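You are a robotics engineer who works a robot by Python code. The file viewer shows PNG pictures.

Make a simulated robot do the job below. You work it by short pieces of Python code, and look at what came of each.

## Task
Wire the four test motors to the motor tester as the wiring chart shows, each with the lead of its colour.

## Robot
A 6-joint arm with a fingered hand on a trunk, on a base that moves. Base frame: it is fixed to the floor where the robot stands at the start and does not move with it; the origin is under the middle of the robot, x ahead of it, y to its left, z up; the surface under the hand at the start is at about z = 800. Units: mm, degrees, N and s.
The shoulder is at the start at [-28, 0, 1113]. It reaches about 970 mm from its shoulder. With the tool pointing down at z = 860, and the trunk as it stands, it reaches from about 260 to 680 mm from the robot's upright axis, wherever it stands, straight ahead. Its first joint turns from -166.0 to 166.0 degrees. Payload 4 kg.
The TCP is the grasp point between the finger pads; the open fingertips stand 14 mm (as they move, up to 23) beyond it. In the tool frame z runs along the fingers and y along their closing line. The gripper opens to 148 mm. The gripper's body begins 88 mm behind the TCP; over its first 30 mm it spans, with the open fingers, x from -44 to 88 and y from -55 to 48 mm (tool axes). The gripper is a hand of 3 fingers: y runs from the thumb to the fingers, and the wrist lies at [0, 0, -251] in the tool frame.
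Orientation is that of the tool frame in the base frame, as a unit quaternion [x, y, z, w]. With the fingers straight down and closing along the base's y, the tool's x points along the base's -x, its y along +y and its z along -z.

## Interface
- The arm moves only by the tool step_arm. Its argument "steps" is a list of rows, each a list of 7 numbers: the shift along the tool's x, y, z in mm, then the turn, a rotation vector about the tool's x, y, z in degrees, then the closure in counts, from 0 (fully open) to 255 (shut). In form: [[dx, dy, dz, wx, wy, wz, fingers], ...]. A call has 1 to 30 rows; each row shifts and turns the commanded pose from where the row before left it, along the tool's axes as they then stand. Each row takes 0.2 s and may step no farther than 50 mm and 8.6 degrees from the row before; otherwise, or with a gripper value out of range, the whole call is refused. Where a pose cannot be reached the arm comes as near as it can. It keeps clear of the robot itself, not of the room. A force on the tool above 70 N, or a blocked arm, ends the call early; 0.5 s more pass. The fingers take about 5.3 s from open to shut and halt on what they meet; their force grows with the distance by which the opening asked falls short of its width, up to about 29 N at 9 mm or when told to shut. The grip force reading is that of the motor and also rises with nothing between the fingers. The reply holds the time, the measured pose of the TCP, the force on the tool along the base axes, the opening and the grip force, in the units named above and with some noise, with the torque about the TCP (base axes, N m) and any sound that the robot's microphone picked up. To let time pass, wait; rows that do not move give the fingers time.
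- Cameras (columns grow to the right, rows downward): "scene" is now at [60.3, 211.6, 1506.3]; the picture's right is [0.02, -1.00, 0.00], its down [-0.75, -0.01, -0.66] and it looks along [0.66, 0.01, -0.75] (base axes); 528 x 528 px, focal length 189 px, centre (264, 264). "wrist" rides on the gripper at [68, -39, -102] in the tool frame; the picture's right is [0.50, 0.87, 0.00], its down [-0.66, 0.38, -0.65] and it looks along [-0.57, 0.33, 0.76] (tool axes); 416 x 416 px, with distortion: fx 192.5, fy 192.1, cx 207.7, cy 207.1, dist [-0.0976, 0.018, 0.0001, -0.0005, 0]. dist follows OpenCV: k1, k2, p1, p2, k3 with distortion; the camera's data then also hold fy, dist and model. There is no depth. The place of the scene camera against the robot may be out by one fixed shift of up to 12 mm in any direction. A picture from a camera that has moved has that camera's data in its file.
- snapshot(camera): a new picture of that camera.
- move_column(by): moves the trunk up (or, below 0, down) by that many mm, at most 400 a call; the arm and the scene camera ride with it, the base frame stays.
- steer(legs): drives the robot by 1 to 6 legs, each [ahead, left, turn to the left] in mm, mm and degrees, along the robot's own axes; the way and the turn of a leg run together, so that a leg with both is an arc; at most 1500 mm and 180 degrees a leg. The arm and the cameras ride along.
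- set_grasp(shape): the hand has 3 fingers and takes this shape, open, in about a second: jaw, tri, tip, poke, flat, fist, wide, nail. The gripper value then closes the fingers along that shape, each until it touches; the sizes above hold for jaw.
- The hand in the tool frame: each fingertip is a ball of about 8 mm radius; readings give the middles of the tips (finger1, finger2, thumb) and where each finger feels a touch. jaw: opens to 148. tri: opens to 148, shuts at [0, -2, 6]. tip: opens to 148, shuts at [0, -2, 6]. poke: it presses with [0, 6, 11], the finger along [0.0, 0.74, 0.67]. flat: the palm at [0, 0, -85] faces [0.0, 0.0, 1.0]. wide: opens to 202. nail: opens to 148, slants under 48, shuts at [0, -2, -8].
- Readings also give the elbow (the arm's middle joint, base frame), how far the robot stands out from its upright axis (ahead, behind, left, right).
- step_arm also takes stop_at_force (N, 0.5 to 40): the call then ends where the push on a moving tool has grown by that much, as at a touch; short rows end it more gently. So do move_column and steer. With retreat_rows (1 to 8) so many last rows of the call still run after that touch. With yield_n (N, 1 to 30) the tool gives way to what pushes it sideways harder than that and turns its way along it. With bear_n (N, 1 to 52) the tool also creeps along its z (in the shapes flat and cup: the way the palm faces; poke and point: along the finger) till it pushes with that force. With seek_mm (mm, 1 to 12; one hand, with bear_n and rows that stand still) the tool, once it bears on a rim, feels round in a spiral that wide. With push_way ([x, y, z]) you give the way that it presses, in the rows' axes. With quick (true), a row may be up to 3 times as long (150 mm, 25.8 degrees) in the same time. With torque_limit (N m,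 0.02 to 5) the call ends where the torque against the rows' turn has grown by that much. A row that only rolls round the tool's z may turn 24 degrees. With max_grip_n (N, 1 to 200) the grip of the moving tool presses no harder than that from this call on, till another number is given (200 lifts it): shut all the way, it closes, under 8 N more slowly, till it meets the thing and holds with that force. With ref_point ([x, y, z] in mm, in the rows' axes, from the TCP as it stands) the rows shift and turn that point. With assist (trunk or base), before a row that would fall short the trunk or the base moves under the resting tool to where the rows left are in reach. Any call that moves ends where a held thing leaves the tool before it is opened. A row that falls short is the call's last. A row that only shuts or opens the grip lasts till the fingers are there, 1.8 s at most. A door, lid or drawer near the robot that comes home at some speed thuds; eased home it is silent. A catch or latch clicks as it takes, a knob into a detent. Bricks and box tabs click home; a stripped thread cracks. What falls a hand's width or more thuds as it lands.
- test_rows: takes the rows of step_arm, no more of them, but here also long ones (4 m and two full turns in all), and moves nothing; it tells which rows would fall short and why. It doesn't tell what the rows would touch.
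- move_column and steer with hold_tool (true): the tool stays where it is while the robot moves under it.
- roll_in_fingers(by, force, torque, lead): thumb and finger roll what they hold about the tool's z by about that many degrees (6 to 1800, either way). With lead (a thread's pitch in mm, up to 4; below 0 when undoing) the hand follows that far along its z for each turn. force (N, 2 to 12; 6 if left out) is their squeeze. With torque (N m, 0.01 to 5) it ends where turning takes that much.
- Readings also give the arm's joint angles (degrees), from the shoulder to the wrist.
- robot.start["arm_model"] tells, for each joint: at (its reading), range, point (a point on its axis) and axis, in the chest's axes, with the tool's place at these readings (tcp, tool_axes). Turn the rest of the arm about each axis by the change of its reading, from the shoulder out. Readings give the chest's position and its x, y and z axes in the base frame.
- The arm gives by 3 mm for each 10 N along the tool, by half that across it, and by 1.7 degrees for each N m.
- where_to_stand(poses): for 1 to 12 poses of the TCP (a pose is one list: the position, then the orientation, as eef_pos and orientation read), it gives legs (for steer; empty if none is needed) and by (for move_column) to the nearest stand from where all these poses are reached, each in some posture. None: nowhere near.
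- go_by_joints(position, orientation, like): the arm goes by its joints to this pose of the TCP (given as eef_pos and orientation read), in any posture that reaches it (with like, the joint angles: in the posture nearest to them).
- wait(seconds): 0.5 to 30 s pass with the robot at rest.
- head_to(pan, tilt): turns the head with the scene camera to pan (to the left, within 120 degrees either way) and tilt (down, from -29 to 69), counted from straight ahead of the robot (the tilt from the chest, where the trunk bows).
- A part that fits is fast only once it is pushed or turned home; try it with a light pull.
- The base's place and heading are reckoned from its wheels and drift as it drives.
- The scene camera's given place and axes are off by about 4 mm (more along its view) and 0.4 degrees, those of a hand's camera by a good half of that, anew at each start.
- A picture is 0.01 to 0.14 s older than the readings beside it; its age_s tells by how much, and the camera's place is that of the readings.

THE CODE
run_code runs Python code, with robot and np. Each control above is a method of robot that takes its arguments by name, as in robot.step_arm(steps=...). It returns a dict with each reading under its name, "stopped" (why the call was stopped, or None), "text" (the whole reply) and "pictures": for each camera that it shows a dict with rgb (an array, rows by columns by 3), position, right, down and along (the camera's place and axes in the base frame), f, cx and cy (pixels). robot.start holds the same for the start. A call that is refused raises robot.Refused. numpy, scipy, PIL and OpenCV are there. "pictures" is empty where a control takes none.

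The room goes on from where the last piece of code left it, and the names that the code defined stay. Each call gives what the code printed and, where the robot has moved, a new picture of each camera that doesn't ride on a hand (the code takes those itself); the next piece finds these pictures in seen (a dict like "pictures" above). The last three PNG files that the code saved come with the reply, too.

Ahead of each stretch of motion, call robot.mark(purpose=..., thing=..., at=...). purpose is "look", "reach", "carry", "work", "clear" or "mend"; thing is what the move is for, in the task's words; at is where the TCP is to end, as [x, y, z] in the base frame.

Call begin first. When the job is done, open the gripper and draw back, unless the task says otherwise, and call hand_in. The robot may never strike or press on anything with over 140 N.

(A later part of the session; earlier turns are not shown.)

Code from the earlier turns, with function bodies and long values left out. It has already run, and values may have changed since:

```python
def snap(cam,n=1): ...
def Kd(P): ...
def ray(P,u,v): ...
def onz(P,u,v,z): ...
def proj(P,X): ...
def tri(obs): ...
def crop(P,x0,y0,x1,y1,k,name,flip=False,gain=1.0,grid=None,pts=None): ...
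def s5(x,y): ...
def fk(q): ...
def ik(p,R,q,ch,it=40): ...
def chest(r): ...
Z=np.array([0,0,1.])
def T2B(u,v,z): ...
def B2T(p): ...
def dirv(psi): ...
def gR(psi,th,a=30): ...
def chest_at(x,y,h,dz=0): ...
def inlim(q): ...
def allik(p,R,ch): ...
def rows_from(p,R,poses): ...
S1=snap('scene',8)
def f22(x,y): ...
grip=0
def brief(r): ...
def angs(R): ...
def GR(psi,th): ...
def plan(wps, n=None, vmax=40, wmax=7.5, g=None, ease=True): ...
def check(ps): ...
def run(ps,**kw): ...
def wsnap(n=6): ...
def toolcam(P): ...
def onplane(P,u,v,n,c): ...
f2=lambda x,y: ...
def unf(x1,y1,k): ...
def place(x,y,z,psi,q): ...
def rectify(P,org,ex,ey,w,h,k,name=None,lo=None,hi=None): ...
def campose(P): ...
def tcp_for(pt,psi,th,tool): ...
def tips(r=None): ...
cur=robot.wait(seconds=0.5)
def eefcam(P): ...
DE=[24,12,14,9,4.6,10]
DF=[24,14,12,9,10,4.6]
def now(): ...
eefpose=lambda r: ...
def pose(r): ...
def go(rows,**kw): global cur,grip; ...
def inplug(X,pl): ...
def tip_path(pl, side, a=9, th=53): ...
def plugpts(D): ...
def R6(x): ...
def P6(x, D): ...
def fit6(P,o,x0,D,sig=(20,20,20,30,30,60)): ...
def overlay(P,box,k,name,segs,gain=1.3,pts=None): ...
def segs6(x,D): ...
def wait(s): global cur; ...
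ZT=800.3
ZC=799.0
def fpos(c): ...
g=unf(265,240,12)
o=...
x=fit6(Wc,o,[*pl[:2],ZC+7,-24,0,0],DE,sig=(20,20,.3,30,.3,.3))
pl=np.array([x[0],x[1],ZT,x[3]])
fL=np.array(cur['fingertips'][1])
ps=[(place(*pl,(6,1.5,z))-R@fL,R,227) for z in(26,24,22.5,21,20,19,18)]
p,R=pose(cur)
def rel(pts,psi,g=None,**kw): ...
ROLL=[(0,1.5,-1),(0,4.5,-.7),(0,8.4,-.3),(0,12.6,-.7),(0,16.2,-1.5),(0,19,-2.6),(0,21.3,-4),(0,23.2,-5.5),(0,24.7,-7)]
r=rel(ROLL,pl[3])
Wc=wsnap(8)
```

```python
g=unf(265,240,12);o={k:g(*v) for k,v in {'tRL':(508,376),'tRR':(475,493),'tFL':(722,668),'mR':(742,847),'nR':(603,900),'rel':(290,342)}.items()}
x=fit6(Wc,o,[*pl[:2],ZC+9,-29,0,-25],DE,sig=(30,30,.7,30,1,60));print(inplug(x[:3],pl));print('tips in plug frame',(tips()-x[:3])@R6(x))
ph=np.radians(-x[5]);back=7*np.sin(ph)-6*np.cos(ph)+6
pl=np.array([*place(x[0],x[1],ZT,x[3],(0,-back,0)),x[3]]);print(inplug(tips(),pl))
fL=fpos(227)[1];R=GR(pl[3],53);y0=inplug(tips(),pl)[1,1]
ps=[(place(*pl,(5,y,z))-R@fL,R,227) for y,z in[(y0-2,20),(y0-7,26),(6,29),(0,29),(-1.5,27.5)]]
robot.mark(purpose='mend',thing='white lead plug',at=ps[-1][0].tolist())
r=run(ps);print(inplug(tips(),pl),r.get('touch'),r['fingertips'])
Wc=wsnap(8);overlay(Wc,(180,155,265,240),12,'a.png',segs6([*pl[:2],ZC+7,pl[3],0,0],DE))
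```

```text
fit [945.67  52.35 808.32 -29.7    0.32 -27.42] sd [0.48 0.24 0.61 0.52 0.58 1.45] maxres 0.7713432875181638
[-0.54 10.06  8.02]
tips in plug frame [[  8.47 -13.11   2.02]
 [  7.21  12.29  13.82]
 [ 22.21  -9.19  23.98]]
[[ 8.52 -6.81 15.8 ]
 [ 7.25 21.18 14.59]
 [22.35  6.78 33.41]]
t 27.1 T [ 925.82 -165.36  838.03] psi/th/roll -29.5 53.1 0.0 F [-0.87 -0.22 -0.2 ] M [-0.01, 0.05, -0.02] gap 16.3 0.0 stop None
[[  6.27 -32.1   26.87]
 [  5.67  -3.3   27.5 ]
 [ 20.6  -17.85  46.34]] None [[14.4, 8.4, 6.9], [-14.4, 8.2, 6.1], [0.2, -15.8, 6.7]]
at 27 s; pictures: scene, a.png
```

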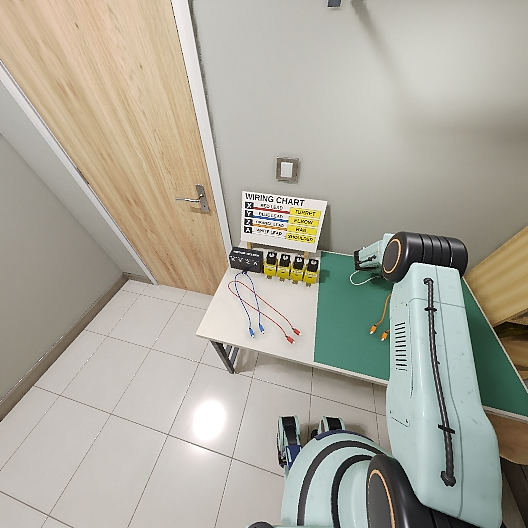

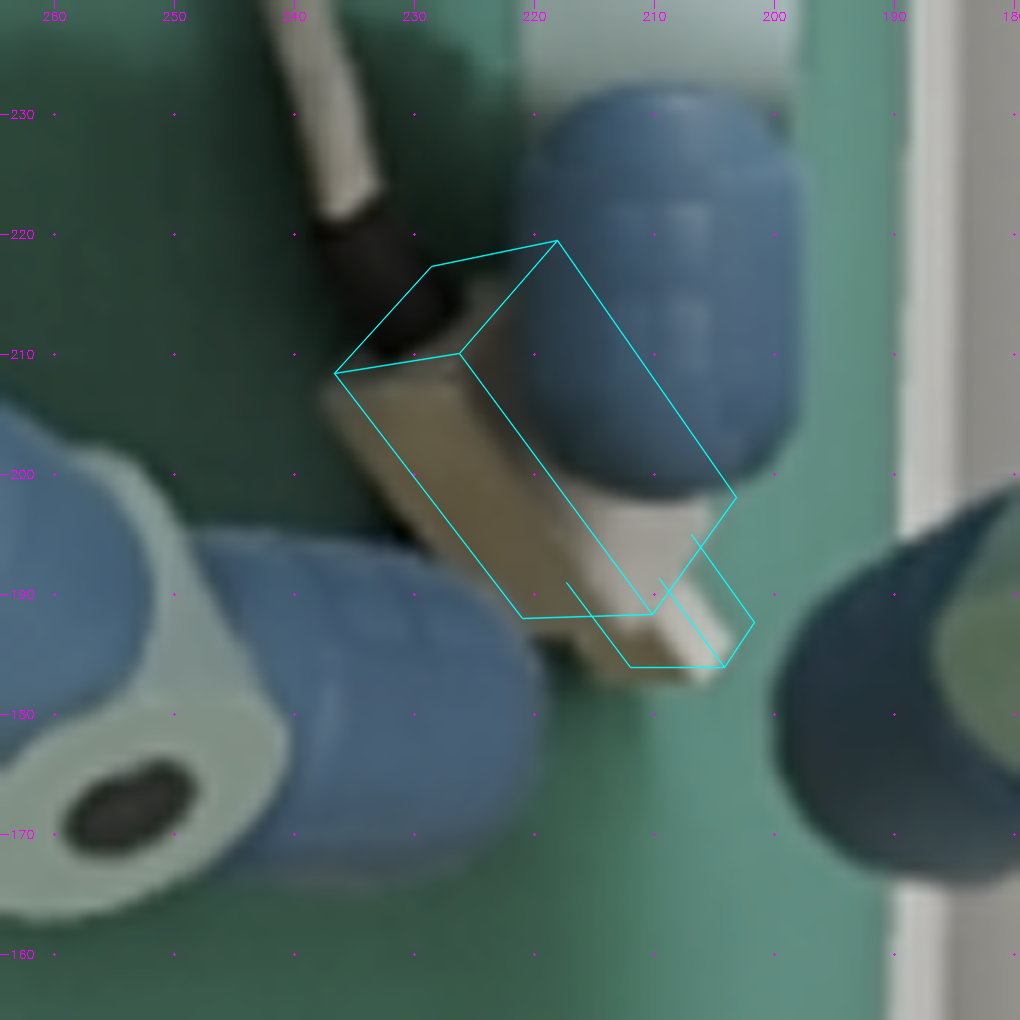

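```python
g=unf(265,240,12);o={k:g(*v) for k,v in {'tRR':(452,378),'bRR':(318,395),'tFL':(722,512),'mL':(735,645),'mR':(705,688),'rel':(352,210)}.items()}
x=fit6(Wc,o,[*pl[:2],ZC+7,-29,0,0],DE,sig=(20,20,.3,30,.3,.3));pl=np.array([x[0],x[1],ZT,x[3]]);print(inplug(tips(),pl))
robot.mark(purpose='work',thing='white lead plug',at=(pose(cur)[0]+24*np.cross(Z,dirv(pl[3]))-10*Z).tolist())
r=rel([(0,0,-2.5),(0,0.3,-5),(0,1.8,-6),(0,4.8,-5.2),(0,8.5,-4.3),(0,12.5,-4.1),(0,16.5,-4.6)],pl[3]);print(inplug(tips(),pl),r.get('touch'),r['fingertips'])
Wc=wsnap(8);overlay(Wc,(180,155,265,240),12,'a.png',[])
```

```text
fit [943.08  47.33 805.89 -30.15   0.23  -0.05] sd [0.29 0.2  0.29 0.52 0.28 0.3 ] maxres 0.5716689185072426
[[  6.28 -30.3   26.87]
 [  5.45  -1.51  27.5 ]
 [ 20.49 -15.95  46.34]]
t 29.0 T [ 937.08 -152.29  834.22] psi/th/roll -29.5 53.2 -0.0 F [-0.28 -0.35  1.6 ] M [0.02, 0.0, -0.03] gap 16.6 0.1 stop None
[[  5.86 -13.05  23.05]
 [  4.24  16.74  23.67]
 [ 20.05   1.3   42.55]] [None, [-12.1, 12.4, 16.6], None] [[14.4, 8.4, 6.9], [-15.4, 8.7, 5.5], [0.2, -15.8, 6.7]]
at 29 s; pictures: scene, a.png
```

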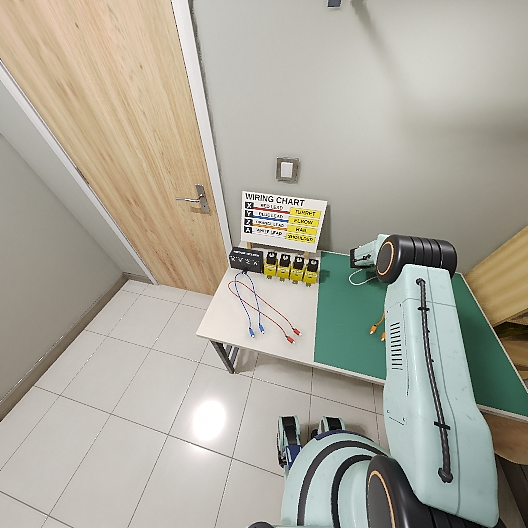

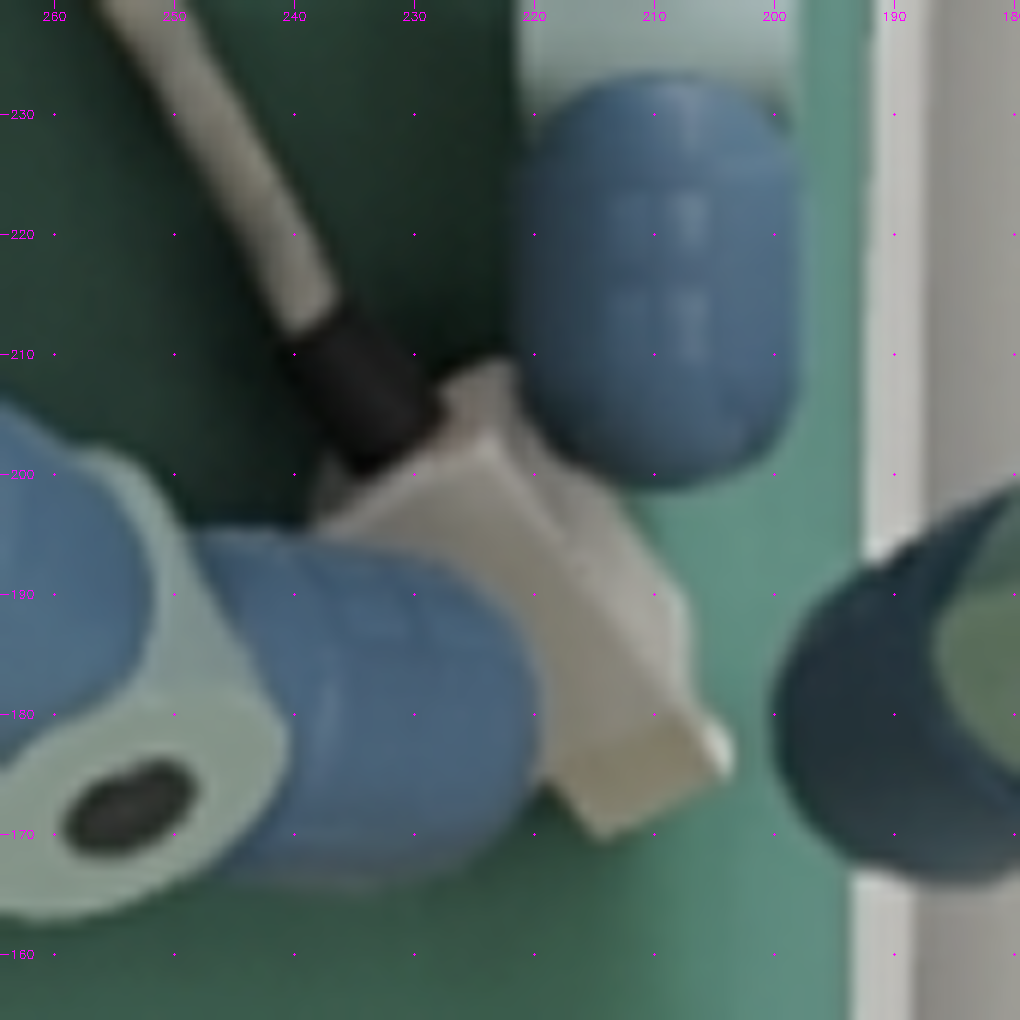

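```python
g=unf(265,240,12);o={k:g(*v) for k,v in {'tRL':(505,352),'tRR':(483,445),'tFL':(692,600),'mR':(733,775),'nR':(603,845),'rel':(305,318)}.items()}
x=fit6(Wc,o,[*pl[:2],ZC+9.2,-29,0,-35],DE,sig=(30,30,.7,30,1,60));print(inplug(x[:3],pl));print('tips in plug frame',(tips()-x[:3])@R6(x))
p,R=pose(cur);print('touch',(p+R@np.array(cur['touch'][1])-x[:3])@R6(x))
for i in range(2):
    r=wait(.5);print(r.get('touch'),r['fingertips'],r['mean force'],inplug(np.array(r['mean force'])+pl[:3],pl))
overlay(Wc,(180,155,265,240),12,'a.png',segs6(x,DE))
```

```text
fit [946.58  52.04 808.47 -29.23   0.14 -33.94] sd [0.5  0.26 0.62 0.56 0.6  1.57] maxres 0.6985612281621059
[0.67 5.83 8.17]
tips in plug frame [[  4.85 -24.04   1.77]
 [  3.71   0.34  18.92]
 [ 19.23 -23.24  25.86]]
touch [10.38  2.94  9.1 ]
None [[14.4, 8.4, 6.9], [-14.1, 9.8, 4.7], [0.2, -15.8, 6.7]] [0.31, 0.12, 0.3] [0.21 0.26 0.3 ]
None [[14.4, 8.4, 6.9], [-14.2, 8.4, 6.7], [0.2, -15.8, 6.7]] [-0.07, 0.22, 0.18] [-0.17  0.16  0.18]
at 30 s; pictures: scene, a.png
```

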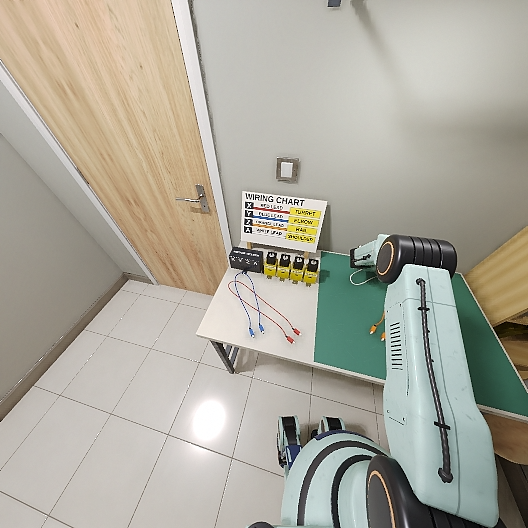

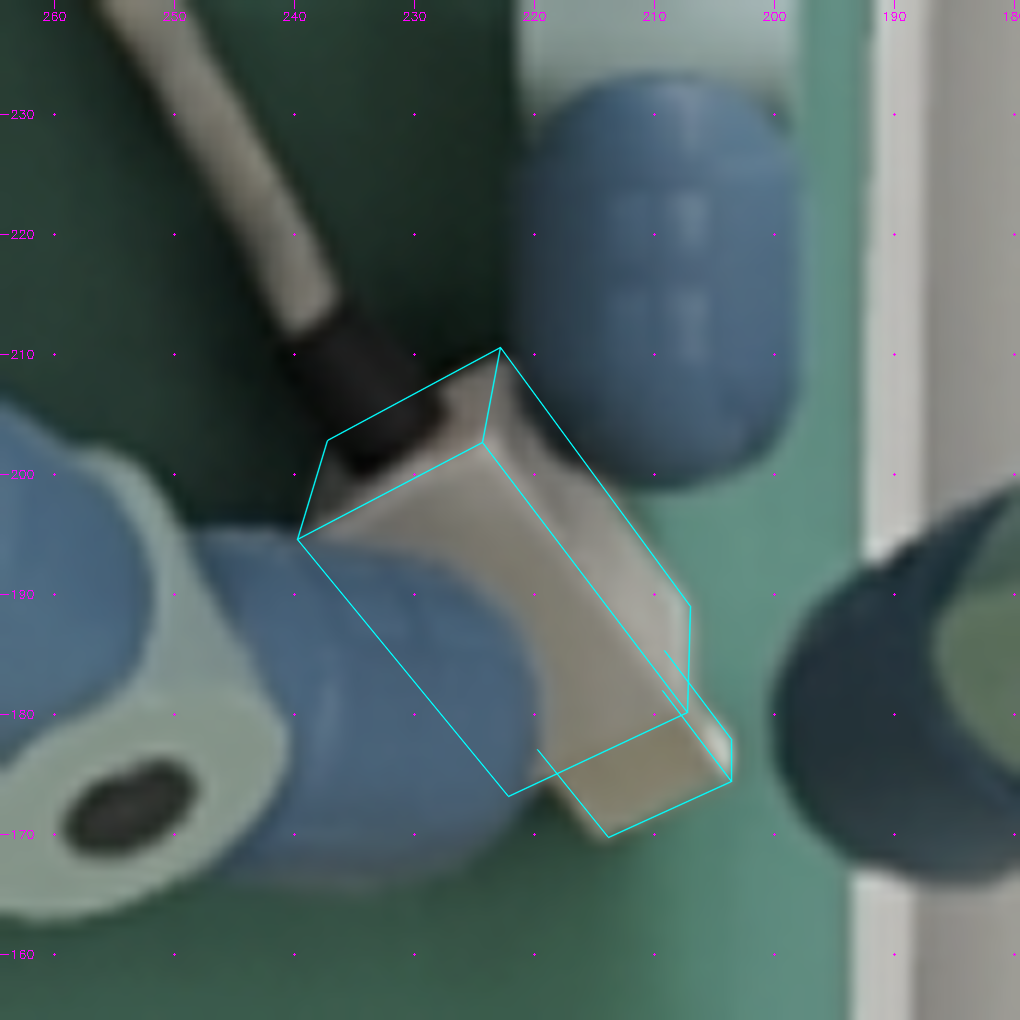

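```python
Wc=wsnap(8);overlay(Wc,(180,155,265,240),12,'a.png',segs6([*pl[:2],ZC+7,pl[3],0,0],DE));crop(Wc,0,0,416,416,2,'b.png',flip=True)
crop(S1,236,262,296,302,16,'c.png')
```

```text
at 30 s; pictures: a.png, b.png, c.png
```

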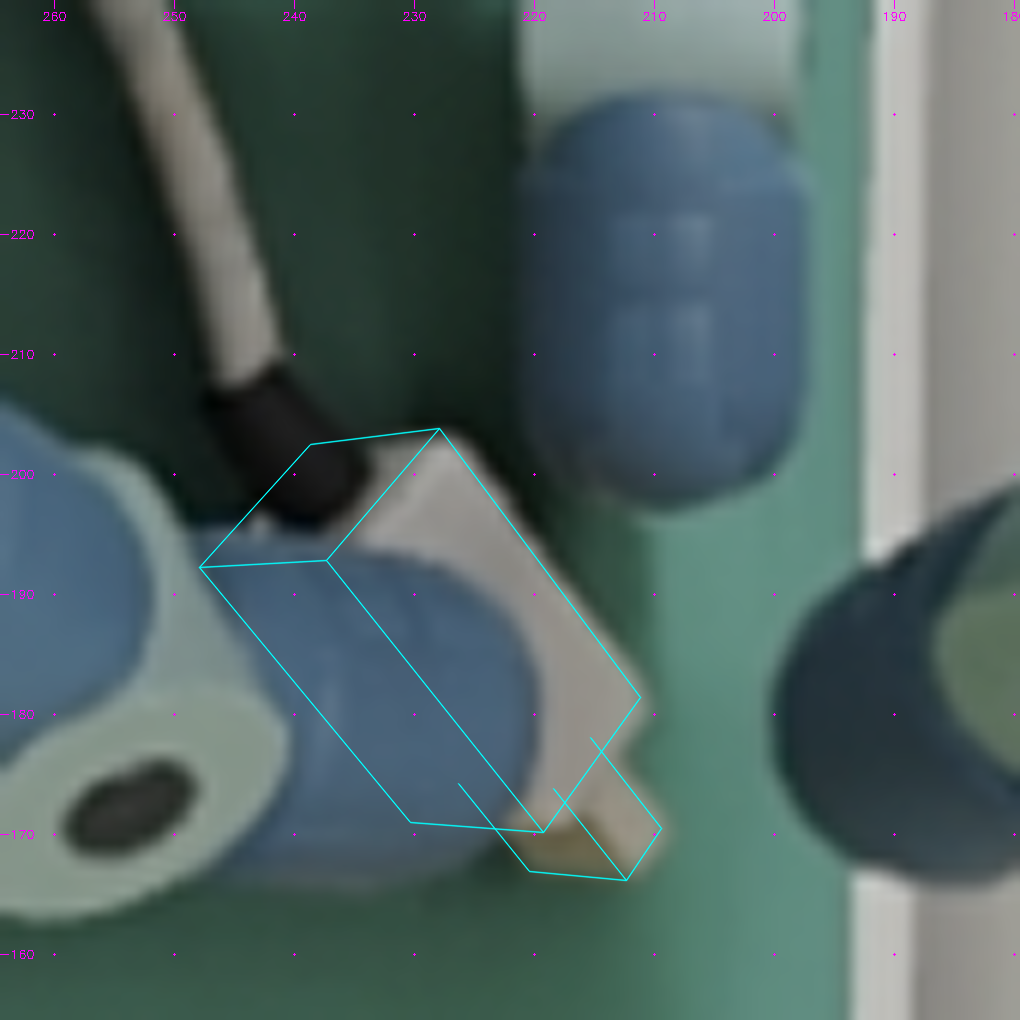

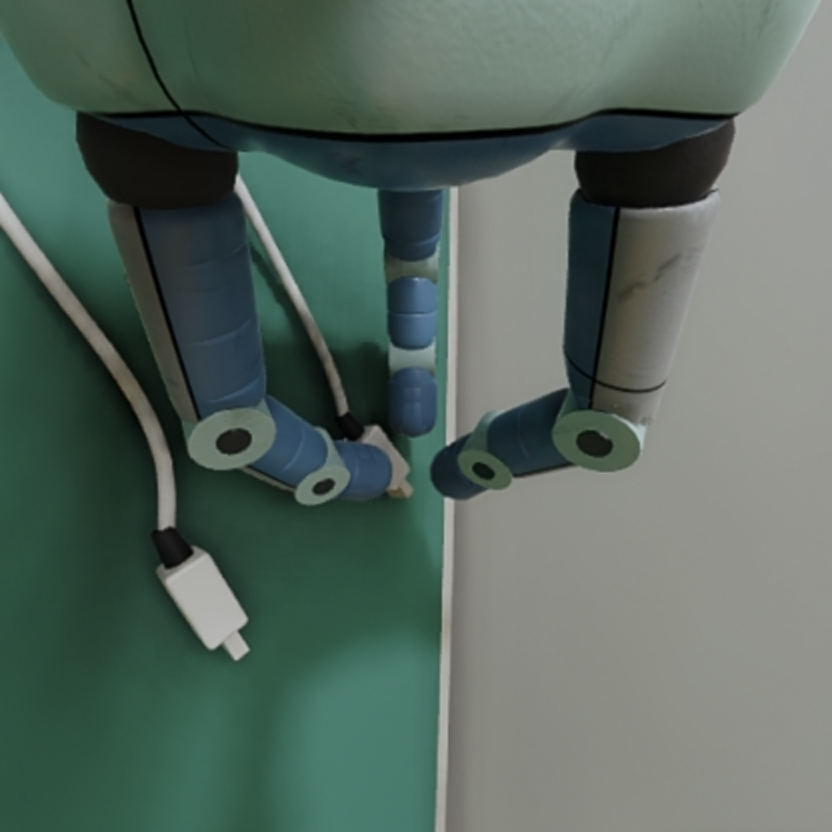

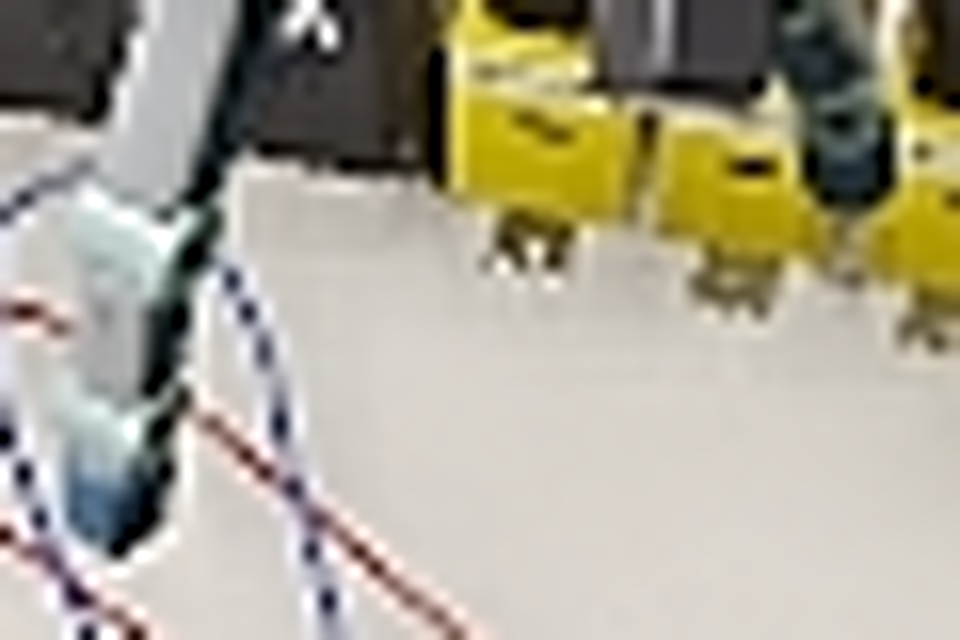

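```python
ZT=800.8;pl[2]=ZT
print(inplug(tips(),pl))
fL=fpos(219)[1];R=GR(pl[3],53)
PATH=[(6,22.3),(2.5,22),(2.8,19.8),(5.5,19.2),(8.3,18.4),(10.8,17.1),(12.8,15),(14.4,13),(15.8,11),(16.8,9.3)]
ps=[(place(*pl,(5.5,6+X,z))-R@fL,R,219) for X,z in PATH]
robot.mark(purpose='work',thing='white lead plug',at=ps[-1][0].tolist())
r=run(ps);print(inplug(tips(),pl),r.get('touch'),r['fingertips'])
Wc=wsnap(8);overlay(Wc,(180,155,265,240),12,'a.png',[])
```

```text
[[  5.82 -12.88  22.52]
 [  5.36  15.72  22.64]
 [ 20.03   1.47  42.  ]]
t 32.7 T [ 942.06 -148.94  820.74] psi/th/roll -30.4 53.2 -0.0 F [-1.02 -1.42 -0.6 ] M [-0.03, 0.04, -0.03] gap 20.7 0.1 stop None
[[ 5.86 -8.53  9.61]
 [ 6.07 22.77  8.71]
 [22.34  6.89 30.69]] [[17.2, 14.2, 9.5], None, None] [[15.7, 8.7, 5.6], [-15.6, 9.4, 6.2], [0.2, -18.0, 6.1]]
at 33 s; pictures: scene, a.png
```

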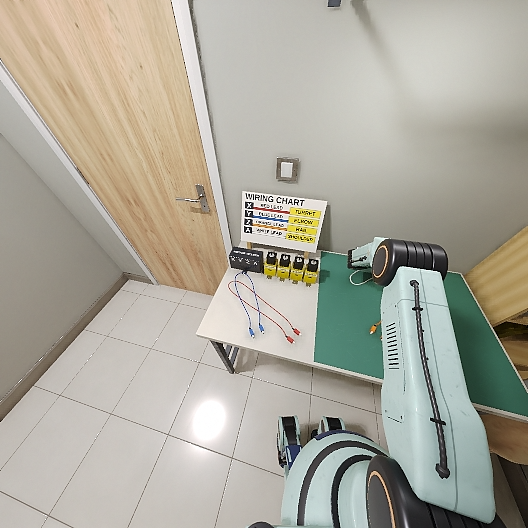

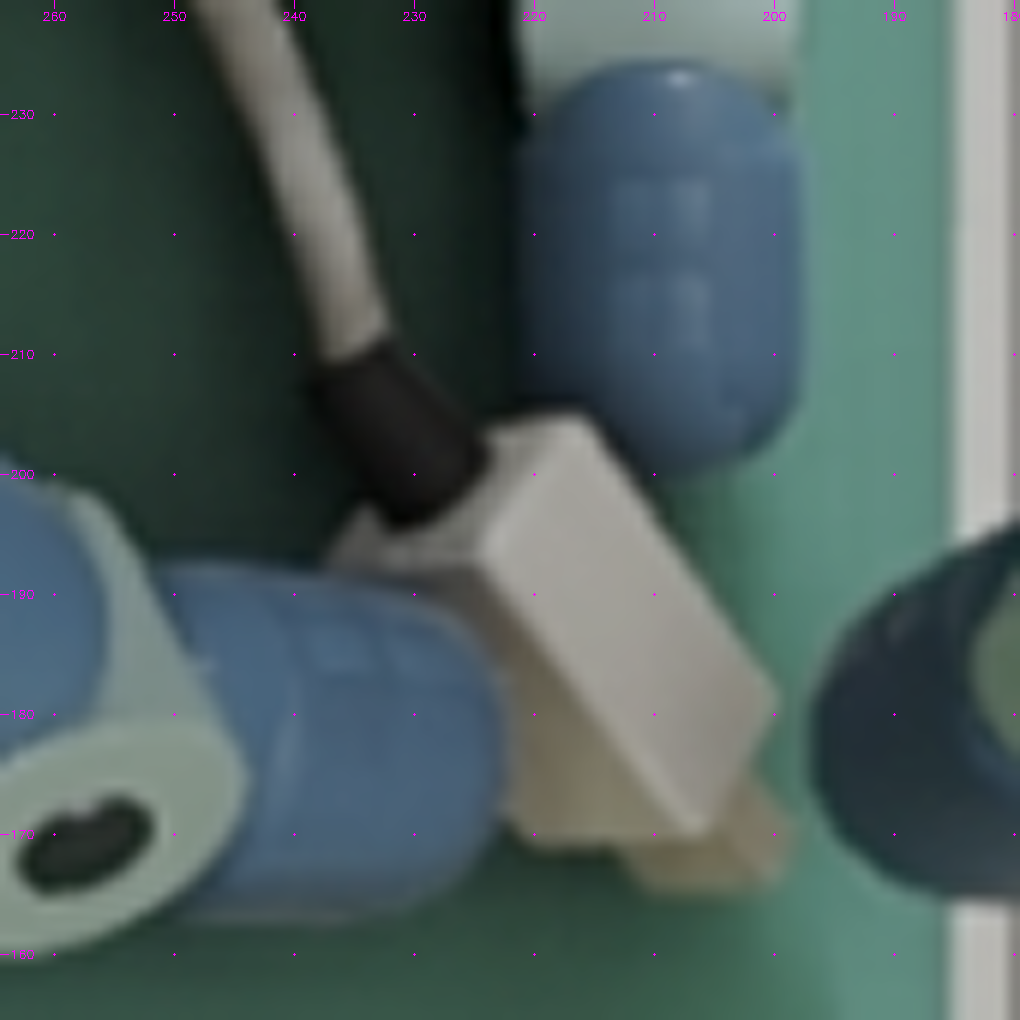

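```python
g=unf(265,240,12);o={k:g(*v) for k,v in {'tRL':(583,408),'tRR':(478,560),'bRR':(318,572),'tFL':(783,700),'tFR':(697,842),'bFR':(527,850),'mL':(802,835),'mR':(770,895),'nR':(648,893),'rel':(352,348)}.items()}
x=fit6(Wc,o,[*pl[:2],ZC+7,-29,0,0],DE,sig=(30,30,30,30,1,1))
x=fit6(Wc,o,[*pl[:2],ZC+7,-29,0,0],DE,sig=(30,30,.3,30,1,1));pl=np.array([x[0],x[1],ZT,x[3]]);print(inplug(tips(),pl))
def report():
    p,R=pose(cur);print('tips',inplug(tips(),pl)[:2].round(1).tolist(),'F',inplug(np.array(cur['force'])+pl[:3],pl).round(1))
    for i,t in enumerate(cur.get('touch') or []):
        if t: print('  touch',i,inplug(p+R@t,pl).round(1),'rel',inplug(pl[:3]+R@(np.array(t)-cur['fingertips'][i]),pl).round(1))
R=GR(pl[3],53)
ps=[(place(*pl,(5.5,6+X,z))-R@fL,R,219) for X,z in[(11,14),(10.5,20),(7,23),(4.5,22.5)]]
robot.mark(purpose='mend',thing='white lead plug',at=ps[-1][0].tolist())
r=run(ps);report()
Wc=wsnap(8);overlay(Wc,(180,155,265,240),12,'a.png',segs6([*pl[:2],ZC+7,pl[3],0,0],DE))
```

```text
fit [945.77  50.85 807.87 -30.63   1.44  -2.48] sd [0.74 0.26 0.91 0.5  0.61 0.71] maxres 0.8584647974633981
fit [947.12  51.28 806.18 -31.2    0.62  -2.52] sd [0.27 0.14 0.29 0.41 0.46 0.71] maxres 1.0042786822452854
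[[  4.61 -13.88   9.61]
 [  4.24  17.42   8.71]
 [ 20.8    1.83  30.69]]
t 33.9 T [ 938.62 -154.56  833.28] psi/th/roll -31.2 52.8 -0.1 F [ 0.53 -1.34 -0.2 ] M [-0.01, -0.02, 0.0] gap 20.7 0.0 stop None
tips [[5.7, -20.3, 22.1], [5.7, 11.0, 21.3]] F [ 1.3 -0.6 -0.2]
at 34 s; pictures: scene, a.png
```

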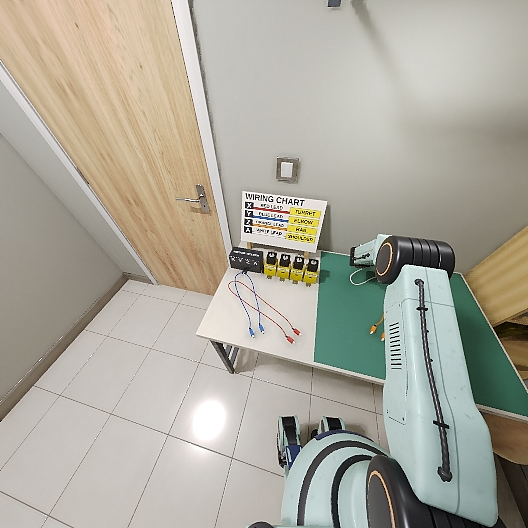

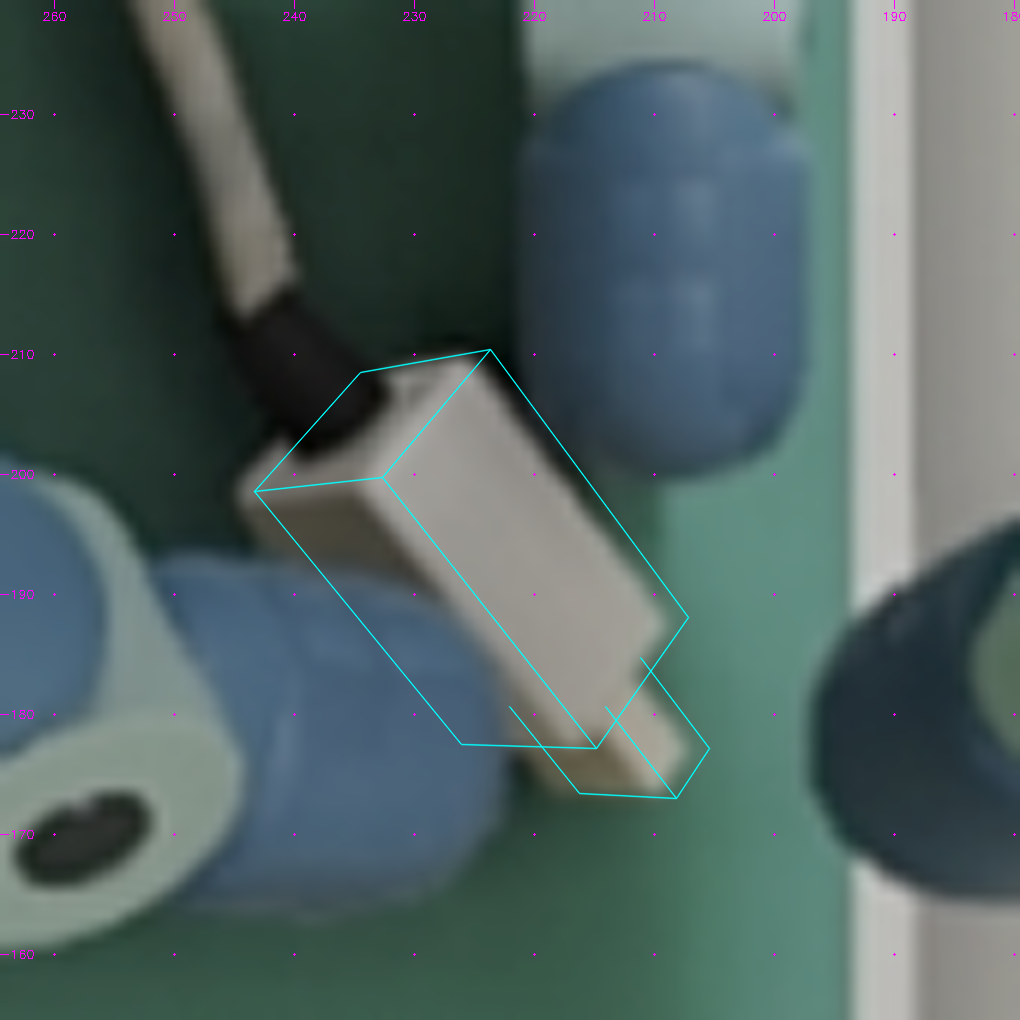

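```python
pl[:3]=place(*pl,(0,-1.3,0))
robot.mark(purpose='work',thing='white lead plug',at=(pose(cur)[0]+12*np.cross(Z,dirv(pl[3]))-12*Z).tolist())
r=rel([(0,-2.5,0),(0,-2.5,-2.2)],pl[3]);report()
Wc=wsnap(8);overlay(Wc,(180,155,265,240),12,'a.png',segs6([*pl[:2],ZC+7,pl[3],0,0],DE))
```

```text
t 34.8 T [ 936.15 -156.23  830.93] psi/th/roll -31.1 52.8 -0.3 F [0.42 1.03 0.6 ] M [0.01, -0.01, 0.04] gap 20.8 0.0 stop None
tips [[5.0, -21.9, 19.7], [5.7, 9.5, 20.6]] F [-0.4  1.   0.6]
  touch 1 [ 4.9  5.8 13.3] rel [-0.8 -3.7 -7.3]
at 35 s; pictures: scene, a.png
```

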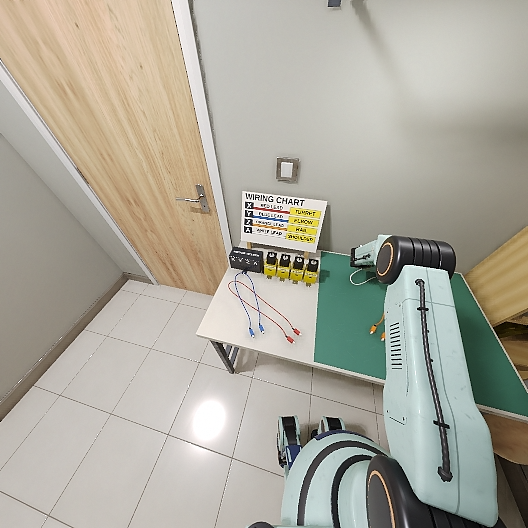

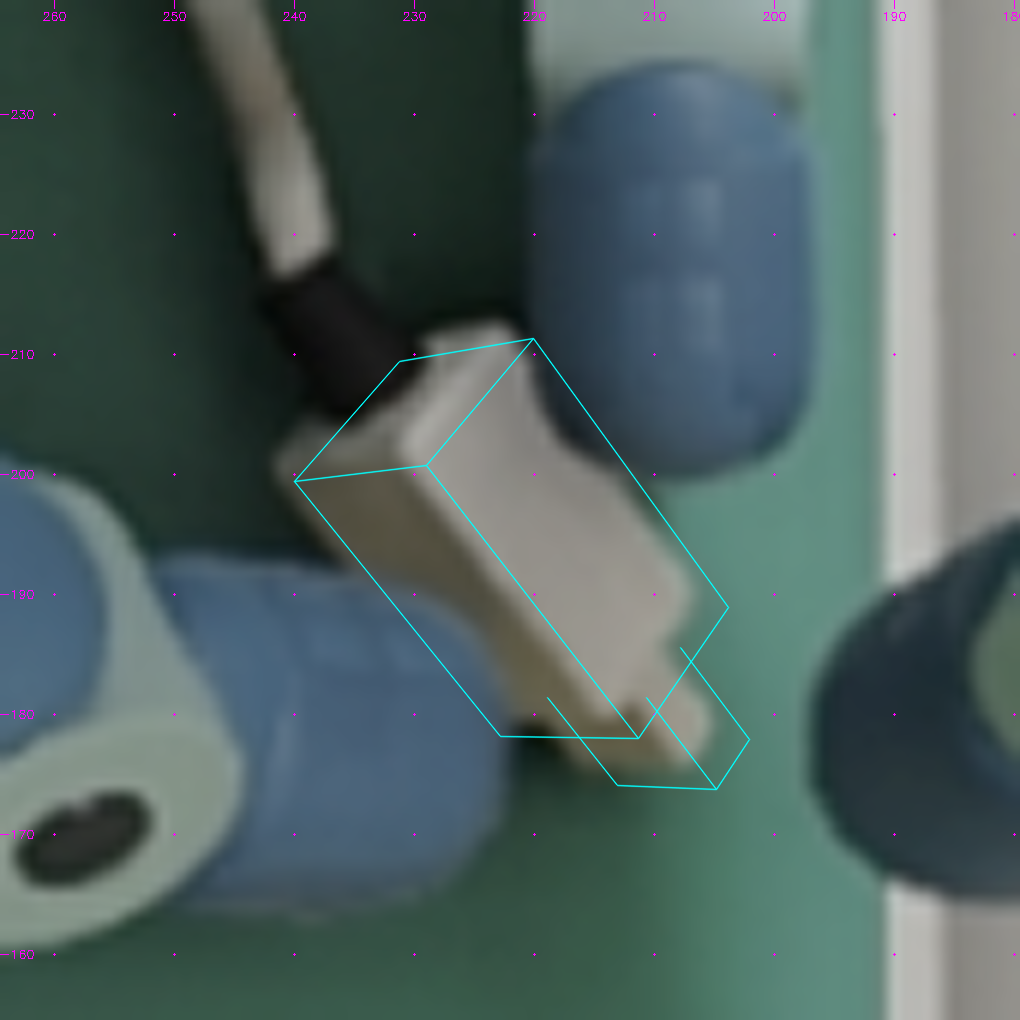

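```python
r=rel([(0,1,-1.2),(0,3.8,-1.7),(0,6.5,-3)],pl[3]);report()
Wc=wsnap(4);overlay(Wc,(180,155,265,240),12,'a.png',[])
```

```text
t 35.8 T [ 939.99 -150.9   827.83] psi/th/roll -31.2 52.7 -0.1 F [0.79 0.34 0.6 ] M [0.03, -0.01, -0.02] gap 21.2 0.0 stop None
tips [[4.1, -15.4, 16.7], [4.3, 16.1, 14.8]] F [0.3 0.8 0.6]
at 36 s; pictures: scene, a.png
```

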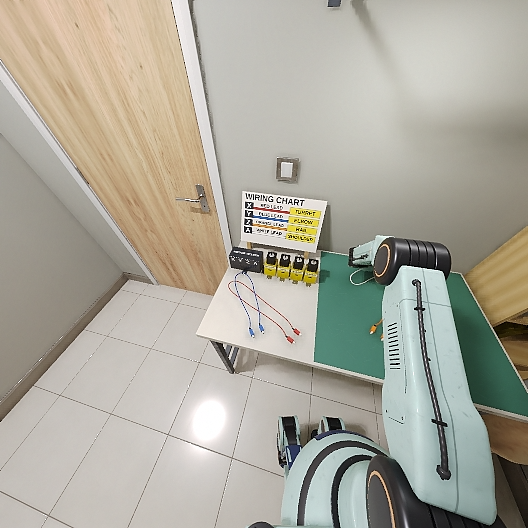

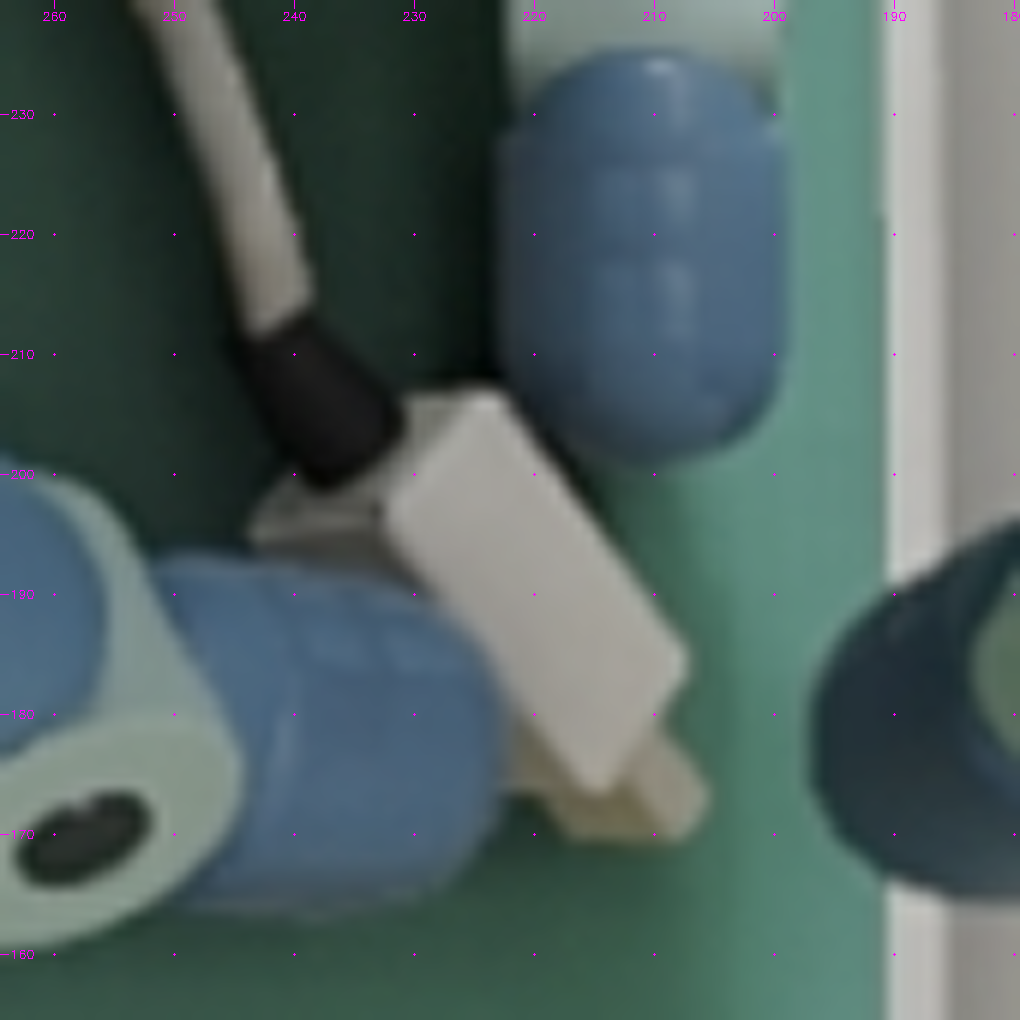

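```python
g=unf(265,240,12);o={k:g(*v) for k,v in {'tRL':(497,382),'tRR':(380,522),'bRR':(243,535),'tFL':(695,662),'tFR':(600,802),'mL':(713,798),'mR':(682,845),'nR':(568,842),'rel':(268,322)}.items()}
x=fit6(Wc,o,[*pl[:2],ZC+7.5,-29,0,0],DE,sig=(30,30,.3,30,.3,.3));print(inplug(x[:3],pl));pl=np.array([x[0],x[1],ZT,x[3]]);report()
R=GR(pl[3],53)
STROKE=[(-20.5,14.5),(-17,17),(-13,20),(-9,22.6),(-5,24.5),(-1,25.4),(3,25.2),(6.5,23.6),(9,21.8),(10,20.5)]
ps=[(place(*pl,(5.5,-6-X,z))-R@fL,R,219) for X,z in STROKE]
robot.mark(purpose='work',thing='white lead plug',at=ps[-1][0].tolist())
r=run(ps);report()
Wc=wsnap(4);overlay(Wc,(180,155,265,240),12,'a.png',segs6([*place(*pl,(0,-13,0))[:2],ZC+6.5,pl[3],0,0],DF));crop(Wc,0,0,416,416,2,'b.png',flip=True)
```

```text
fit [943.79  51.31 806.36 -31.72   0.39  -0.06] sd [0.26 0.14 0.28 0.39 0.27 0.29] maxres 0.9337179903064907
[-2.86 -0.39  5.56]
tips [[7.1, -14.9, 16.7], [7.0, 16.6, 14.8]] F [0.3 0.8 0.6]
t 38.3 T [ 916.75 -173.99  832.49] psi/th/roll -31.7 53.3 0.0 F [1.03 0.5  2.7 ] M [0.07, -0.03, -0.02] gap 21.0 0.0 stop None
tips [[6.3, -47.7, 21.4], [6.2, -17.0, 23.0]] F [0.4 1.1 2.7]
  touch 1 [  7.7 -13.   13.6] rel [ 1.4  4.  -9.4]
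at 38 s; pictures: scene, a.png, b.png
```

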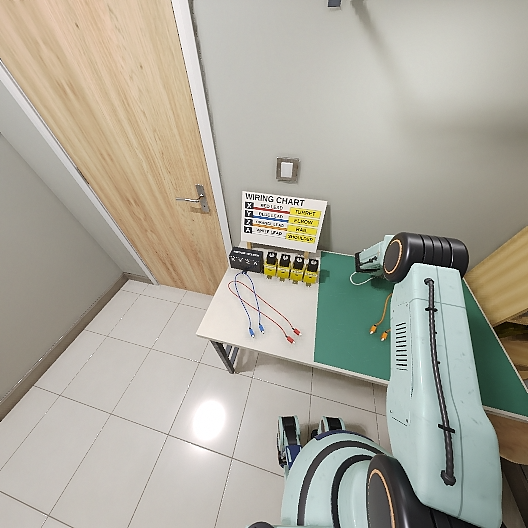

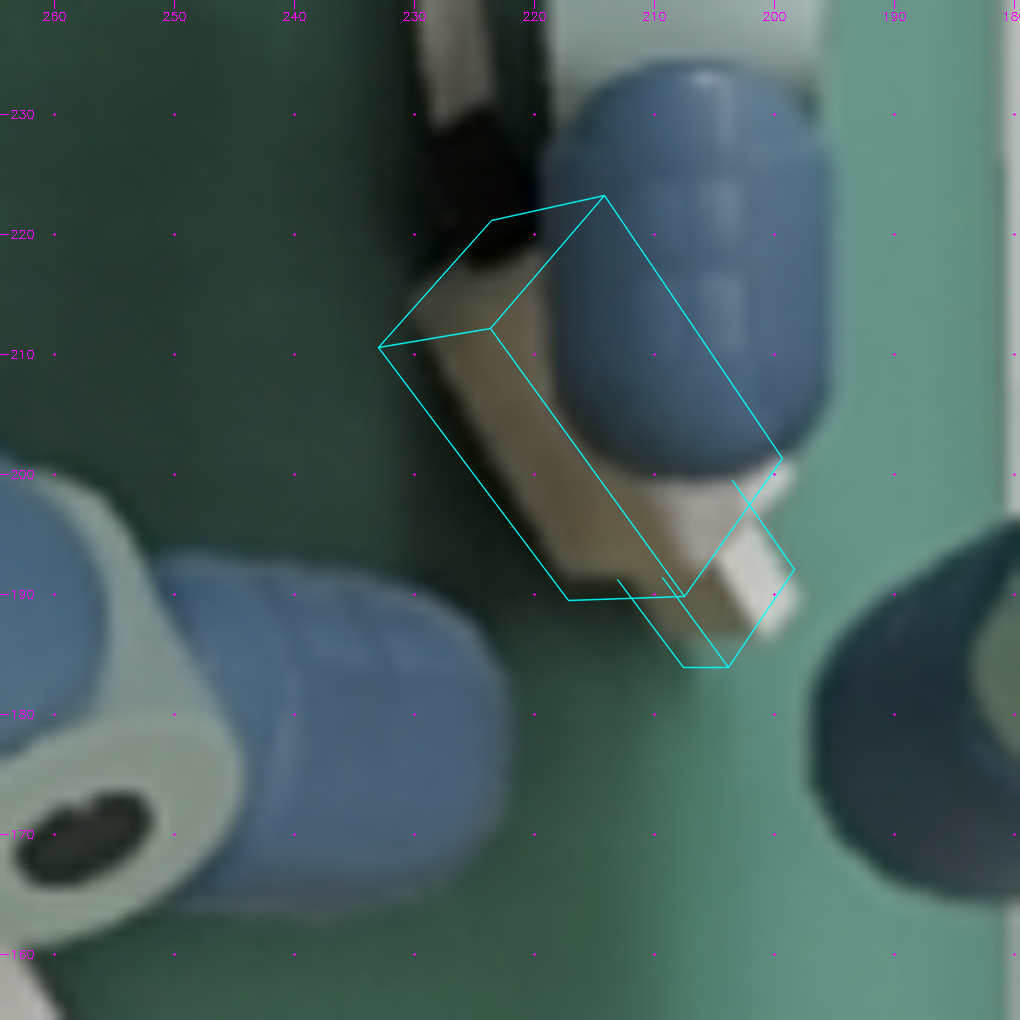

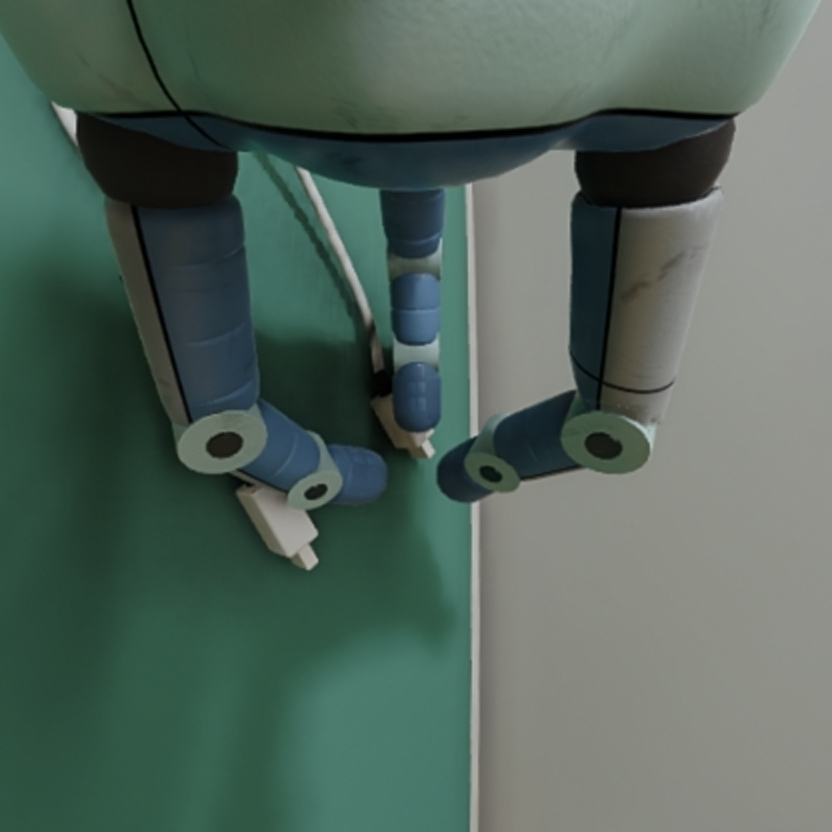

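```python
g=unf(265,240,12);o={k:g(*v) for k,v in {'bRR':(403,300),'bFR':(565,582),'tFL':(803,472),'mL':(803,598),'mR':(768,642),'nR':(672,642),'rel':(463,115)}.items()}
x=fit6(Wc,o,[*pl[:2],ZC+7.5,-29,0,0],DE,sig=(30,30,.3,30,.3,.3));print(inplug(x[:3],pl));pl=np.array([x[0],x[1],ZT,x[3]]);report()
TH=54;R=GR(pl[3],TH)
def pinchc(c): return fpos(c)[:2].mean(0)
ps=[(place(*pl,(a,y,z))-R@pinchc(208),R,c) for a,y,z,c in[(5,-17,27,219),(4,-10,27,208),(4,-3,25,208),(4,0,20,208),(4,0,14,208)]]
robot.mark(purpose='reach',thing='white lead plug',at=(ps[-1][0]-6*Z).tolist())
r=run(ps);report()
Wc=wsnap(4);overlay(Wc,(180,150,265,235),12,'a.png',segs6([*pl[:2],ZC+7.5,pl[3],0,0],DE))
```

```text
fit [938.7   43.06 806.4  -39.22   0.14  -0.02] sd [0.32 0.21 0.29 0.56 0.29 0.3 ] maxres 0.6250621999099906
[ 0.01 -9.7   5.6 ]
tips [[11.2, -36.9, 21.4], [7.1, -6.4, 23.0]] F [0.3 1.1 2.7]
  touch 1 [ 8.  -2.3 13.6] rel [ 0.9  4.2 -9.4]
t 39.7 T [ 931.25 -159.53  827.51] psi/th/roll -39.3 54.0 0.4 F [ 0.12  0.08 -1.1 ] M [-0.03, -0.02, -0.02] gap 26.7 0.1 stop None
tips [[6.2, -19.0, 15.0], [6.5, 18.0, 13.7]] F [ 0.   0.1 -1.1]
at 40 s; pictures: scene, a.png
```

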